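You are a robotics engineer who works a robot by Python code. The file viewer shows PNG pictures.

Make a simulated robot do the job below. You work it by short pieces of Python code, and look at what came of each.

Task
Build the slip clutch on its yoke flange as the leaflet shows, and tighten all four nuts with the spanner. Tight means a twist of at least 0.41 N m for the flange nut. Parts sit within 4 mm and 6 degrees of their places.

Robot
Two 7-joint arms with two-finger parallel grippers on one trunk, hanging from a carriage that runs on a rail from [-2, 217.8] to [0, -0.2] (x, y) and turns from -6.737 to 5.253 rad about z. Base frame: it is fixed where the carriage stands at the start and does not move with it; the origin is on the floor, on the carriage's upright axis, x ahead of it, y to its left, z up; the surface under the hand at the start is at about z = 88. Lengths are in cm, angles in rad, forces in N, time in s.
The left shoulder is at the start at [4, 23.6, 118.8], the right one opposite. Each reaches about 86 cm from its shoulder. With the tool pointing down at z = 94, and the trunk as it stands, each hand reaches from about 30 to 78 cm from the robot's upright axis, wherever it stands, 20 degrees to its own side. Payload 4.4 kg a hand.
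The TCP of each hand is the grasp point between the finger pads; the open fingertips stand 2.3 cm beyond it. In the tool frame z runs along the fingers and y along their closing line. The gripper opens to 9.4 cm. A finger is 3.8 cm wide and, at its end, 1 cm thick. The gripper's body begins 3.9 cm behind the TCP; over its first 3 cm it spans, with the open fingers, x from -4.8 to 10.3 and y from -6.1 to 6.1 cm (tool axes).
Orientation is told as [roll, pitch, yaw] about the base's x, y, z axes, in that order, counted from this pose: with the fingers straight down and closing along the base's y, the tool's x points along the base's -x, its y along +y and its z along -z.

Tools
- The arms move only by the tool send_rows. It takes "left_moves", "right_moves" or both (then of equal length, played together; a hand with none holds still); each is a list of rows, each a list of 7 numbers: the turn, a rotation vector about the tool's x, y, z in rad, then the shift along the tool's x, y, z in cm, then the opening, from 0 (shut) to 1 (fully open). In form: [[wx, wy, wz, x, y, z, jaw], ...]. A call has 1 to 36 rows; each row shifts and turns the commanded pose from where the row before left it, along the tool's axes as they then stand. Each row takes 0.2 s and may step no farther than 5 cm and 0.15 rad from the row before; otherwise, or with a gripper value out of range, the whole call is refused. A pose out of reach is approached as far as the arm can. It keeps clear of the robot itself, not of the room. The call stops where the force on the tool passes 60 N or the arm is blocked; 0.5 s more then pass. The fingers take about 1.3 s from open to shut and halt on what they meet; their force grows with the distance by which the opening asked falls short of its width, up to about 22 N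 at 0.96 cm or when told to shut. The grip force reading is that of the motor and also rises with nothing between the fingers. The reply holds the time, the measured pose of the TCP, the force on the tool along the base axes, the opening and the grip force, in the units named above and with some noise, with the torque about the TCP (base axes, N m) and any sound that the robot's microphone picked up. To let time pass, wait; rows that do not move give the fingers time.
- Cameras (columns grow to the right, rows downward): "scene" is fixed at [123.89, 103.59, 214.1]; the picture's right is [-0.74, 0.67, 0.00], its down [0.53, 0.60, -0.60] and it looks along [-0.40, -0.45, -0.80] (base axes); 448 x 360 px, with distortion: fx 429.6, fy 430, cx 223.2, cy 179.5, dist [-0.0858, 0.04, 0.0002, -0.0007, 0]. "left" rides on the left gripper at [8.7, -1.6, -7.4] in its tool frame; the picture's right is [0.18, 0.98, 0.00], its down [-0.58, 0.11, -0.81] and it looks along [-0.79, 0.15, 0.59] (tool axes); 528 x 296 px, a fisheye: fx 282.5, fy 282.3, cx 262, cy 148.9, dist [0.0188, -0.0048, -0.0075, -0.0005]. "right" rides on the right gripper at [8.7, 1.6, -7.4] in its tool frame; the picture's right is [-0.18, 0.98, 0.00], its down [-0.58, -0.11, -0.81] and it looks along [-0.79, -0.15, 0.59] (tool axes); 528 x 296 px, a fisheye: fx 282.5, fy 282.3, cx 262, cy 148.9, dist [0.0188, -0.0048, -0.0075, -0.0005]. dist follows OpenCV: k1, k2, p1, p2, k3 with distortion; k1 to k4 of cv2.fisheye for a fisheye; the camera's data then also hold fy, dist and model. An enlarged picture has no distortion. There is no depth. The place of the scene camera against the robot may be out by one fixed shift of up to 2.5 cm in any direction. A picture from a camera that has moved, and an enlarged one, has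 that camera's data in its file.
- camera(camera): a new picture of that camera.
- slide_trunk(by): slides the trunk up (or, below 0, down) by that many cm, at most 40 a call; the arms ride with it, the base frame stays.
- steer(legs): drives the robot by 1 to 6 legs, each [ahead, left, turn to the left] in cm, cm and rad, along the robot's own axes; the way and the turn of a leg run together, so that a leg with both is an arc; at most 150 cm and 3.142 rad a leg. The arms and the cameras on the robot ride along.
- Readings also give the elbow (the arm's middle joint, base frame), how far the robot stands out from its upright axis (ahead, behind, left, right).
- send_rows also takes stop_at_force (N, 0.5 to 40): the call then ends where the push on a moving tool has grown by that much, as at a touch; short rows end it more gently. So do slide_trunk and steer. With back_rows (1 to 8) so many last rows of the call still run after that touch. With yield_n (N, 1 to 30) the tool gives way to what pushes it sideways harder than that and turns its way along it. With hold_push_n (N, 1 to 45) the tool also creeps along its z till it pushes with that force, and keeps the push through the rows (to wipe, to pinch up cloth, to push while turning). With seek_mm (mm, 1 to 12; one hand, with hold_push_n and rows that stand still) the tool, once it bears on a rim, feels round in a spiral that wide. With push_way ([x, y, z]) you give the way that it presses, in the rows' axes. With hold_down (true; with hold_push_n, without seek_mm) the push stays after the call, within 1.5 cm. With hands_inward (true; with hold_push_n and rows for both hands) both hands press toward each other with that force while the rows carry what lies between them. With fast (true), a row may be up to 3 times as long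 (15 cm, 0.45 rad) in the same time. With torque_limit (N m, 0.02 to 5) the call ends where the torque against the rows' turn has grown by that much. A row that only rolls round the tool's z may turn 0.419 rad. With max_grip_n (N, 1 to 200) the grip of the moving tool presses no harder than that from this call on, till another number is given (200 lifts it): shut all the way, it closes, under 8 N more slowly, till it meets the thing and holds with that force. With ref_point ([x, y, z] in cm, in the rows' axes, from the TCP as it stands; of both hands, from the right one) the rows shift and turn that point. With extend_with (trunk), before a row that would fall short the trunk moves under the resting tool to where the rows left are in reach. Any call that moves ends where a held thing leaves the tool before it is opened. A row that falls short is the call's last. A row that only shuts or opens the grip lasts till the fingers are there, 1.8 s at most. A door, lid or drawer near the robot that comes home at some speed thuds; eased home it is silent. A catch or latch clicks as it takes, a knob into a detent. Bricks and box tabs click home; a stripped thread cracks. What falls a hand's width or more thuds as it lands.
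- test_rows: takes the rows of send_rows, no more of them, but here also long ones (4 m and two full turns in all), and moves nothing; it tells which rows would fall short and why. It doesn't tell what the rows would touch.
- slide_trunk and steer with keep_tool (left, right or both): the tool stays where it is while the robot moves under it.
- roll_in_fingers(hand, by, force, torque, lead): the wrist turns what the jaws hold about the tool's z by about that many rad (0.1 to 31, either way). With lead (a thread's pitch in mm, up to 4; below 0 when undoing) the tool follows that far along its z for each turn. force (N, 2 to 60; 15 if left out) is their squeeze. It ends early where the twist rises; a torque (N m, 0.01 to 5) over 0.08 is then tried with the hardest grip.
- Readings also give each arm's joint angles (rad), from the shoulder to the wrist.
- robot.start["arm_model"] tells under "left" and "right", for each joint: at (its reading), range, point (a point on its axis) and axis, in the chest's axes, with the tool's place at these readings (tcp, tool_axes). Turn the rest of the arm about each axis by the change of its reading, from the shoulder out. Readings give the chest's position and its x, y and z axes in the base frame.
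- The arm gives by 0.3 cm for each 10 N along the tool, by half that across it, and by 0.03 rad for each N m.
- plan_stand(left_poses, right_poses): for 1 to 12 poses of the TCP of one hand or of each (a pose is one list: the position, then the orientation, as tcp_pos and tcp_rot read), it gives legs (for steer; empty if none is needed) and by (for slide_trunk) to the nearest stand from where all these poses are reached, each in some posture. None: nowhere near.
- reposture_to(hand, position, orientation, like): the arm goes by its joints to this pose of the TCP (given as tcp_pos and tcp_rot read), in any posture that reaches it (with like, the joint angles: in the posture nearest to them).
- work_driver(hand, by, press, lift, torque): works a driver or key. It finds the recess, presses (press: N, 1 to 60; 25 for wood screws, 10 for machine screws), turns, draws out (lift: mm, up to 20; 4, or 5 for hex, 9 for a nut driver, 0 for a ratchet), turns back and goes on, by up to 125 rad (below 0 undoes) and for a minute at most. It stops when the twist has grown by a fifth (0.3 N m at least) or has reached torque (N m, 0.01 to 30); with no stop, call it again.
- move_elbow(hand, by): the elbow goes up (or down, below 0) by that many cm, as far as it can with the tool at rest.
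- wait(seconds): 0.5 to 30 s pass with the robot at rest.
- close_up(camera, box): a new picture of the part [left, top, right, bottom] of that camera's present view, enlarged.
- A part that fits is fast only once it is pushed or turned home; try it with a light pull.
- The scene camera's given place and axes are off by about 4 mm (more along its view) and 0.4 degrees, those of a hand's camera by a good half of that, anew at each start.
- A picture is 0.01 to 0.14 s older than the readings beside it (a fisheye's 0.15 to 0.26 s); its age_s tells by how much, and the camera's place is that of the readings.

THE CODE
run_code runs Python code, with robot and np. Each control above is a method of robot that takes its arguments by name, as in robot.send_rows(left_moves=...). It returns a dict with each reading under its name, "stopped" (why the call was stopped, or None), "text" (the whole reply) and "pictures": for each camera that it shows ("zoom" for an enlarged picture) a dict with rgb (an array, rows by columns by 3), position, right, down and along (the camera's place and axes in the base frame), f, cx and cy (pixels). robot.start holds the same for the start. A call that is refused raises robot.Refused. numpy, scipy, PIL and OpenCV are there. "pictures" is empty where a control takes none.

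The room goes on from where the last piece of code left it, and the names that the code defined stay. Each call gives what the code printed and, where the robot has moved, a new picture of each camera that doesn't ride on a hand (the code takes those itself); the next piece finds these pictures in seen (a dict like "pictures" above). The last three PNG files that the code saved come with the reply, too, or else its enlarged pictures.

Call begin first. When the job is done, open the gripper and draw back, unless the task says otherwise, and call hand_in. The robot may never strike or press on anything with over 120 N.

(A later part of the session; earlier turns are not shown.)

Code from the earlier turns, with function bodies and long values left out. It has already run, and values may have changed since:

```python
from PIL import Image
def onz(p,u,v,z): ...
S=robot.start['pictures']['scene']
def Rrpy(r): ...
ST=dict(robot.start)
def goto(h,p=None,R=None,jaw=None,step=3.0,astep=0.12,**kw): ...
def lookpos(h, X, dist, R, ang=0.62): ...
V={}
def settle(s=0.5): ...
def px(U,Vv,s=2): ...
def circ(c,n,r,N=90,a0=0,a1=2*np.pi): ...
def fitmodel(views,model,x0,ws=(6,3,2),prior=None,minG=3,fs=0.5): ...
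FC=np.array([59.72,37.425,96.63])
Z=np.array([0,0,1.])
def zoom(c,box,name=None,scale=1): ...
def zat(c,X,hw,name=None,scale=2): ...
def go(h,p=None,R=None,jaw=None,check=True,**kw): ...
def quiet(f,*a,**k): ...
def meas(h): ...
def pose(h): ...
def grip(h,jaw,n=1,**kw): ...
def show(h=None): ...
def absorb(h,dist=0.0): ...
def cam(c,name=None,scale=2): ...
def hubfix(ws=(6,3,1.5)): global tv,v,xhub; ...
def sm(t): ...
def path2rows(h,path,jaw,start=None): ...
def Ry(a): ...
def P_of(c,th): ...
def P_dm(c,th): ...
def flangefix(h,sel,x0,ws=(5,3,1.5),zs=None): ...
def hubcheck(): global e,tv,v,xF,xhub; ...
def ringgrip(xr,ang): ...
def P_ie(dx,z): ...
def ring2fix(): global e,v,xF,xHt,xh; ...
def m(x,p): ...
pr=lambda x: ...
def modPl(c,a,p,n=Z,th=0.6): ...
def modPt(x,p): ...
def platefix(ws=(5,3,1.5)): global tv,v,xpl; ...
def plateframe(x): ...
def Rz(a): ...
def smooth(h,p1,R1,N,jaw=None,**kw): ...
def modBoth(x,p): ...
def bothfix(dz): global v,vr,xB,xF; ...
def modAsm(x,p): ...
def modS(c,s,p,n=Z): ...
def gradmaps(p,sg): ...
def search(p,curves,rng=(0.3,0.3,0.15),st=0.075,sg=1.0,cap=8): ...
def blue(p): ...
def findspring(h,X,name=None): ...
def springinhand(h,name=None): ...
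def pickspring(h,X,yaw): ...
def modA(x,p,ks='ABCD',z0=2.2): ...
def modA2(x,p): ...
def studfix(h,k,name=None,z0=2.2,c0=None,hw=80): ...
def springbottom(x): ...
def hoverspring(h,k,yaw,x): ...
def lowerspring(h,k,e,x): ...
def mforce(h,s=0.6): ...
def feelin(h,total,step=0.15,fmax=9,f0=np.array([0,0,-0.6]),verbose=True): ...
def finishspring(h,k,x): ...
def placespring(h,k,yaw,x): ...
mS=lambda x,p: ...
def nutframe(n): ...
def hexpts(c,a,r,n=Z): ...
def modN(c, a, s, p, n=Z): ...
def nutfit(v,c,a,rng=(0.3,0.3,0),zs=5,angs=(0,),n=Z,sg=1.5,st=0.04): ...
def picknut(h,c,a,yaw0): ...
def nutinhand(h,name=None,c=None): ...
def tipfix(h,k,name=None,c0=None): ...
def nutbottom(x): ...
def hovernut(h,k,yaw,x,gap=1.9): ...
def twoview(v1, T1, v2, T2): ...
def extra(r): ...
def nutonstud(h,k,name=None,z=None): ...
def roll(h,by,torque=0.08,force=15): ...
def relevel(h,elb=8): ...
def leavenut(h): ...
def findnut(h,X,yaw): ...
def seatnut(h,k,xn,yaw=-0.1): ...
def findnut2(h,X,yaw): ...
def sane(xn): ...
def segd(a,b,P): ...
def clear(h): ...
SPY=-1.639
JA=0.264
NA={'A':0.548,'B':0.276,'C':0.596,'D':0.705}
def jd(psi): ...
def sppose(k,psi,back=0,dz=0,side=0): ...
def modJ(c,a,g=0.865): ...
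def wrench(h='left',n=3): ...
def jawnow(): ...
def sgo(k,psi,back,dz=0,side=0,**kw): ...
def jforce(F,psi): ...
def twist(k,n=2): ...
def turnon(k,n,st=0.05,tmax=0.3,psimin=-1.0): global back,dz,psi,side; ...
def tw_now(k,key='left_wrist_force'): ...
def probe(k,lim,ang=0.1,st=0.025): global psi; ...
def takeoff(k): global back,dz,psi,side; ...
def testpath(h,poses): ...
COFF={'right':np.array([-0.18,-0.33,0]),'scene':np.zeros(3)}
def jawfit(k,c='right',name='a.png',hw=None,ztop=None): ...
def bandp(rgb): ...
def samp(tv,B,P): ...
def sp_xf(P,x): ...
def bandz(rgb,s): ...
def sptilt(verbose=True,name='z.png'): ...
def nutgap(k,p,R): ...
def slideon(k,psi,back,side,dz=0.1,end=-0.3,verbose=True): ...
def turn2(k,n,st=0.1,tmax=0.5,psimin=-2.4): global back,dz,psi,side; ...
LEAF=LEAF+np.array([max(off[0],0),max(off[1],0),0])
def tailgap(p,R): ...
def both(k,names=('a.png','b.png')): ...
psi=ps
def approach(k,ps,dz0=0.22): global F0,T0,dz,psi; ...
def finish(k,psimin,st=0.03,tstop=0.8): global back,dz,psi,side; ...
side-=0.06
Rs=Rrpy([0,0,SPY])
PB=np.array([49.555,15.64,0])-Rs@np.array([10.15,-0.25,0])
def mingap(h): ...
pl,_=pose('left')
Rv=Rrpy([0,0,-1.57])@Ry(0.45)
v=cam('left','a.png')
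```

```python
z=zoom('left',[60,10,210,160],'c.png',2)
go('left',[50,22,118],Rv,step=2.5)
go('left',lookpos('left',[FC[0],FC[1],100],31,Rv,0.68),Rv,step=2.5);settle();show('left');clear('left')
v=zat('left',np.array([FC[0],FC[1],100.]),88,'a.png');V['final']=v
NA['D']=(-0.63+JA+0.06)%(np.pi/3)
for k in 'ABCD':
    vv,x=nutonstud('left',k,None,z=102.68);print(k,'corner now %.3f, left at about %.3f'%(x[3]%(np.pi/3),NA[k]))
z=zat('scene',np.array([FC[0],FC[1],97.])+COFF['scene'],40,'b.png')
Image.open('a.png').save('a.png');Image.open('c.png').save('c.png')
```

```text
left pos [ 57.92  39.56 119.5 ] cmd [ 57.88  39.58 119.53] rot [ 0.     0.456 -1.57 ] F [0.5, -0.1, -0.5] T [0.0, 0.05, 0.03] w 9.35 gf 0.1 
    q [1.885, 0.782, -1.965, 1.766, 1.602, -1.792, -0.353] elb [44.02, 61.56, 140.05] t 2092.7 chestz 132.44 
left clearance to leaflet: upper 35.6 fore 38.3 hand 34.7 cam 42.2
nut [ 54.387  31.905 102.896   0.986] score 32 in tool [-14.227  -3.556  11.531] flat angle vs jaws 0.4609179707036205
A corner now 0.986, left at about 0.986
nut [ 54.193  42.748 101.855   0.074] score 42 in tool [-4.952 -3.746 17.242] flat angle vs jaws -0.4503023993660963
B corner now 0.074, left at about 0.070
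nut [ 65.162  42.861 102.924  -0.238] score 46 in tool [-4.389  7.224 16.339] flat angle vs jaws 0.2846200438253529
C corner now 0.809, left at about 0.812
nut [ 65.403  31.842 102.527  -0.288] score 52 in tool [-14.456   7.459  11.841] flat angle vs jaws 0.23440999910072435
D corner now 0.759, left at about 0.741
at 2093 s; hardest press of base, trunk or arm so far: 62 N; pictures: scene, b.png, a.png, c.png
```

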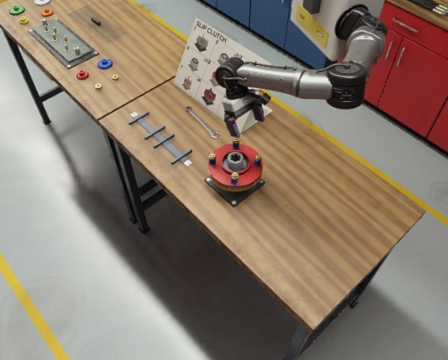

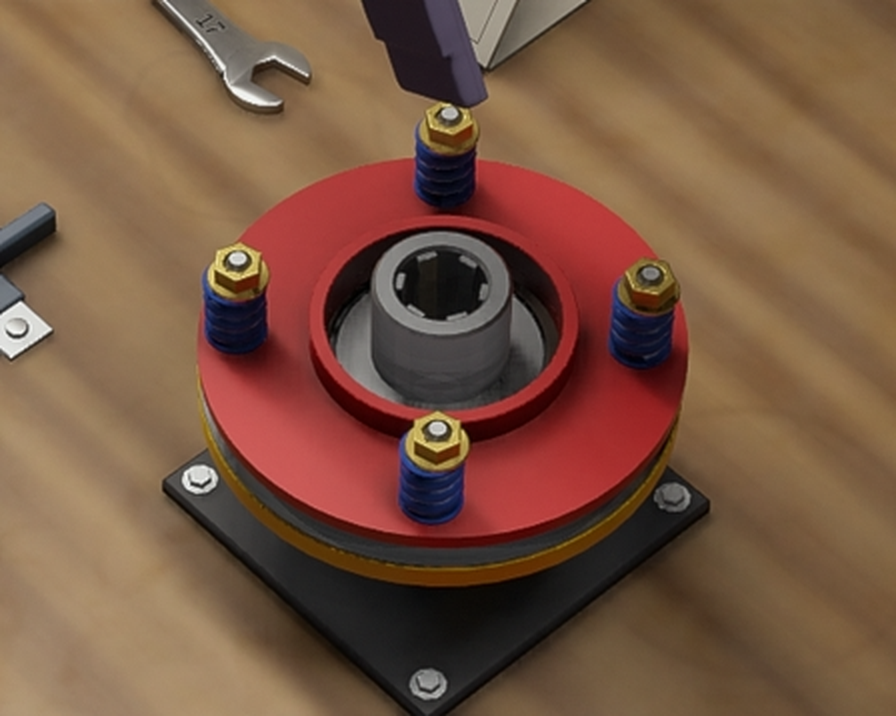

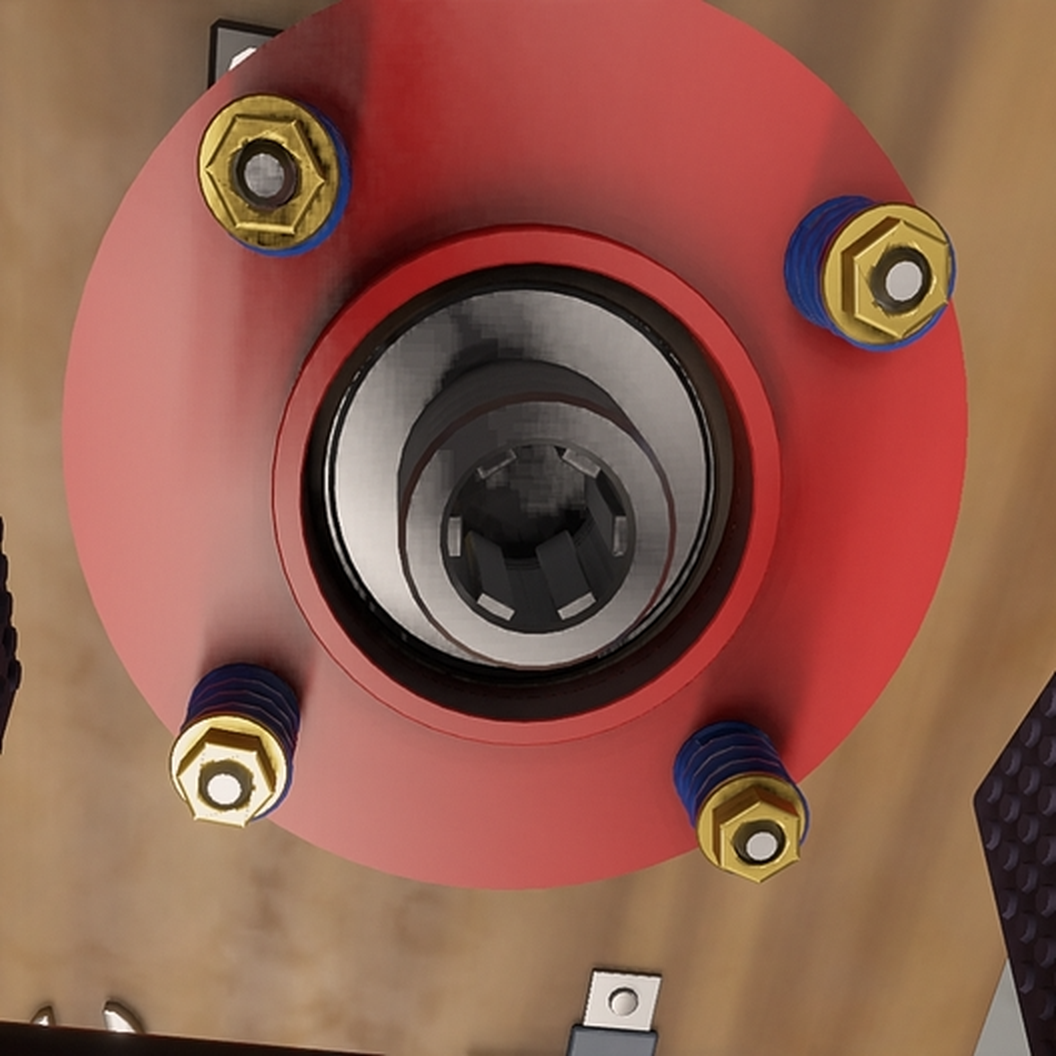

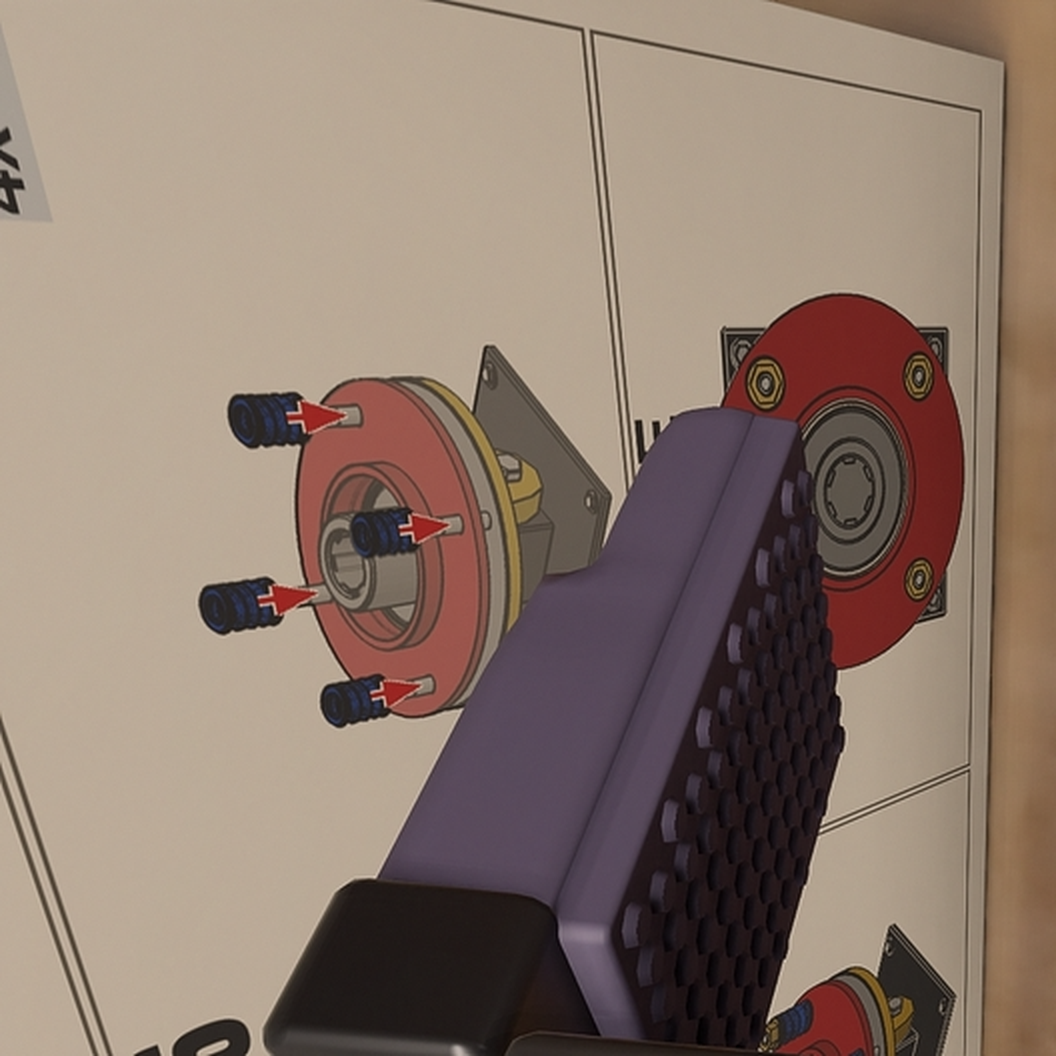

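```python
v=V['final']
cs=np.mean([onz(v,*px(*q),102.92) for q in [(263,174),(903,281),(762,845),(224,789)]],0)
xp=quiet(fitmodel,[v],lambda x,p:[circ([x[0],x[1],98.5],Z,x[2],120)],[cs[0],cs[1],9.36],ws=(6,3,2),minG=1.0)
xh=quiet(fitmodel,[v],lambda x,p:[circ([x[0],x[1],101.85],Z,x[2],80)],[cs[0],cs[1],2.66],ws=(5,3,2),minG=1.0)
print('stud centre',cs[:2],'plate off',xp[:2]-cs[:2],xp[2],'hub off',xh[:2]-cs[:2],xh[2])
go('left',[46,60,128],Rrpy([0,0,-1.2]),jaw=1.0,step=2.5);settle(2.0);show('left');show('right');clear('left');clear('right')
print(extra({'text':ST['text']}))
s=cam('scene');Image.fromarray(np.hstack([S['rgb'],s['rgb']]).astype(np.uint8)).resize((1792,720),Image.LANCZOS).save('a.png')
```

```text
stud centre [59.766 37.353] plate off [0.026 0.064] 9.427002829956583 hub off [-0.05  -0.007] 2.6028531361856713
  (pose off by [-0.204  0.273 -0.308] [-0.181  0.291 -0.322] )
left pos [ 45.82  60.29 127.67] cmd [ 45.83  60.28 127.7 ] rot [-0.001 -0.005 -1.2  ] F [-0.6, -1.4, 0.3] T [0.01, 0.0, -0.02] w 9.35 gf 0.1 
    q [2.115, 1.59, -1.724, 2.121, 1.777, -1.904, -0.335] elb [23.6, 81.45, 132.62] t 2097.9 chestz 131.81 
right pos [ 48.16 -29.72 133.95] cmd [ 48.15 -29.88 133.96] rot [ 0.002 -0.003 -1.569] F [0.3, 0.2, 0.4] T [0.02, -0.03, -0.02] w 9.38 gf 0.0 
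    q [2.147, 0.684, -2.133, 1.094, -1.11, 1.625, -1.573] elb [15.81, -27.06, 147.14] t 2097.9 chestz 131.81 
left clearance to leaflet: upper 35.2 fore 52.8 hand 45.8 cam 55.1
right clearance to leaflet: upper 33.5 fore 34.4 hand 28.6 cam 33.7
['time_s: 2097.9', 'hardest press of base, trunk or arm so far: 62 N', 'stops so far: 1']
at 2098 s; hardest press of base, trunk or arm so far: 62 N; pictures: scene, a.png
```

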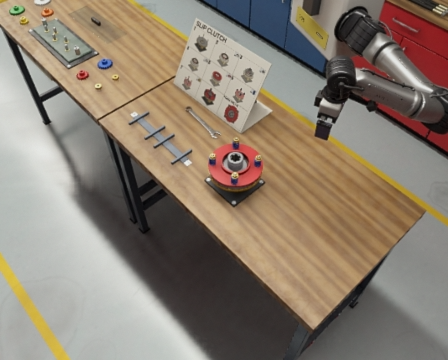

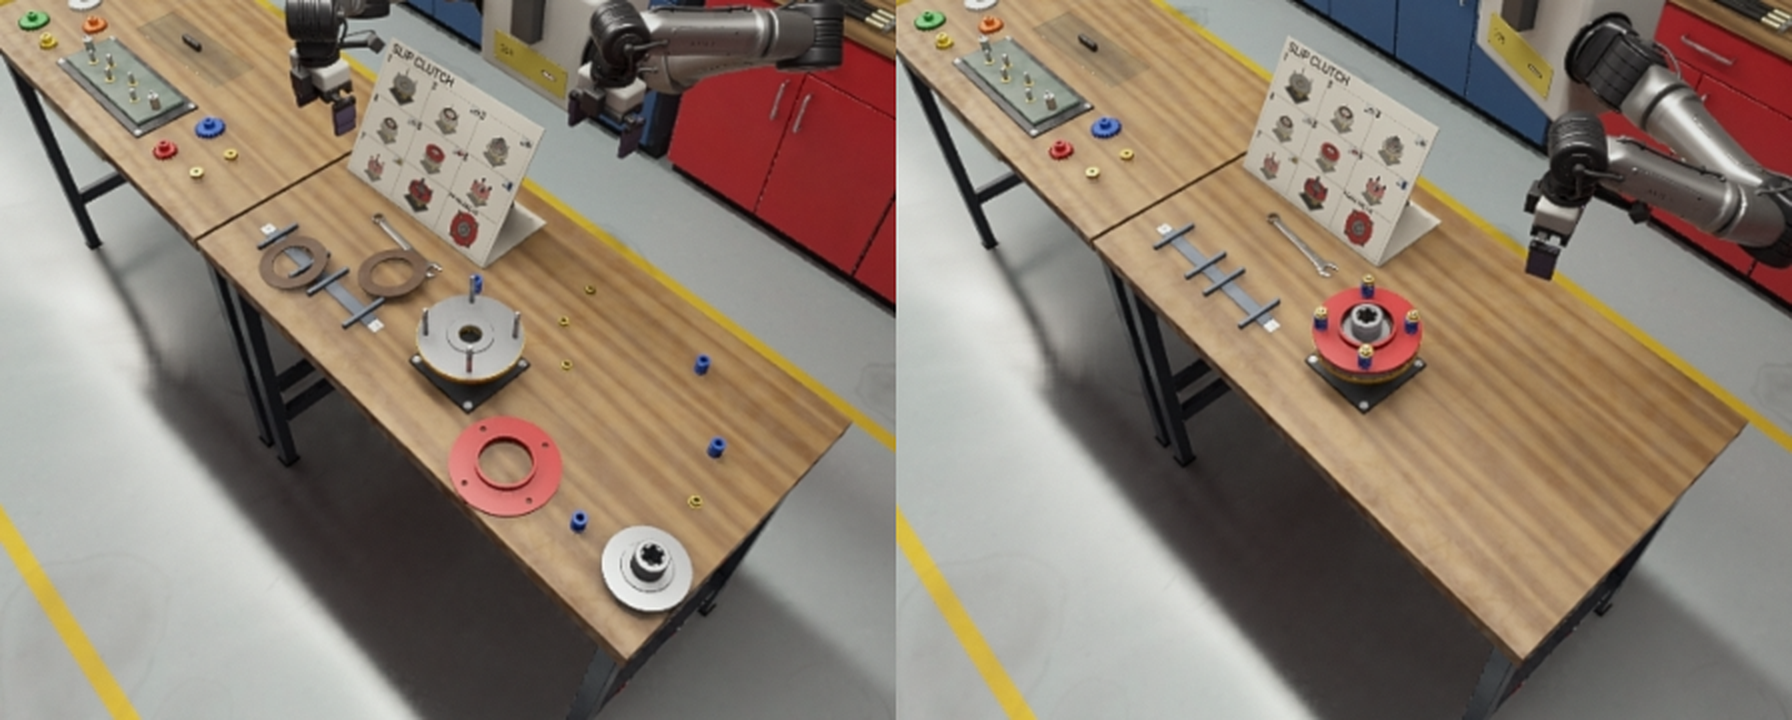

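Request:
hand_in()

```text
Handed in.
```

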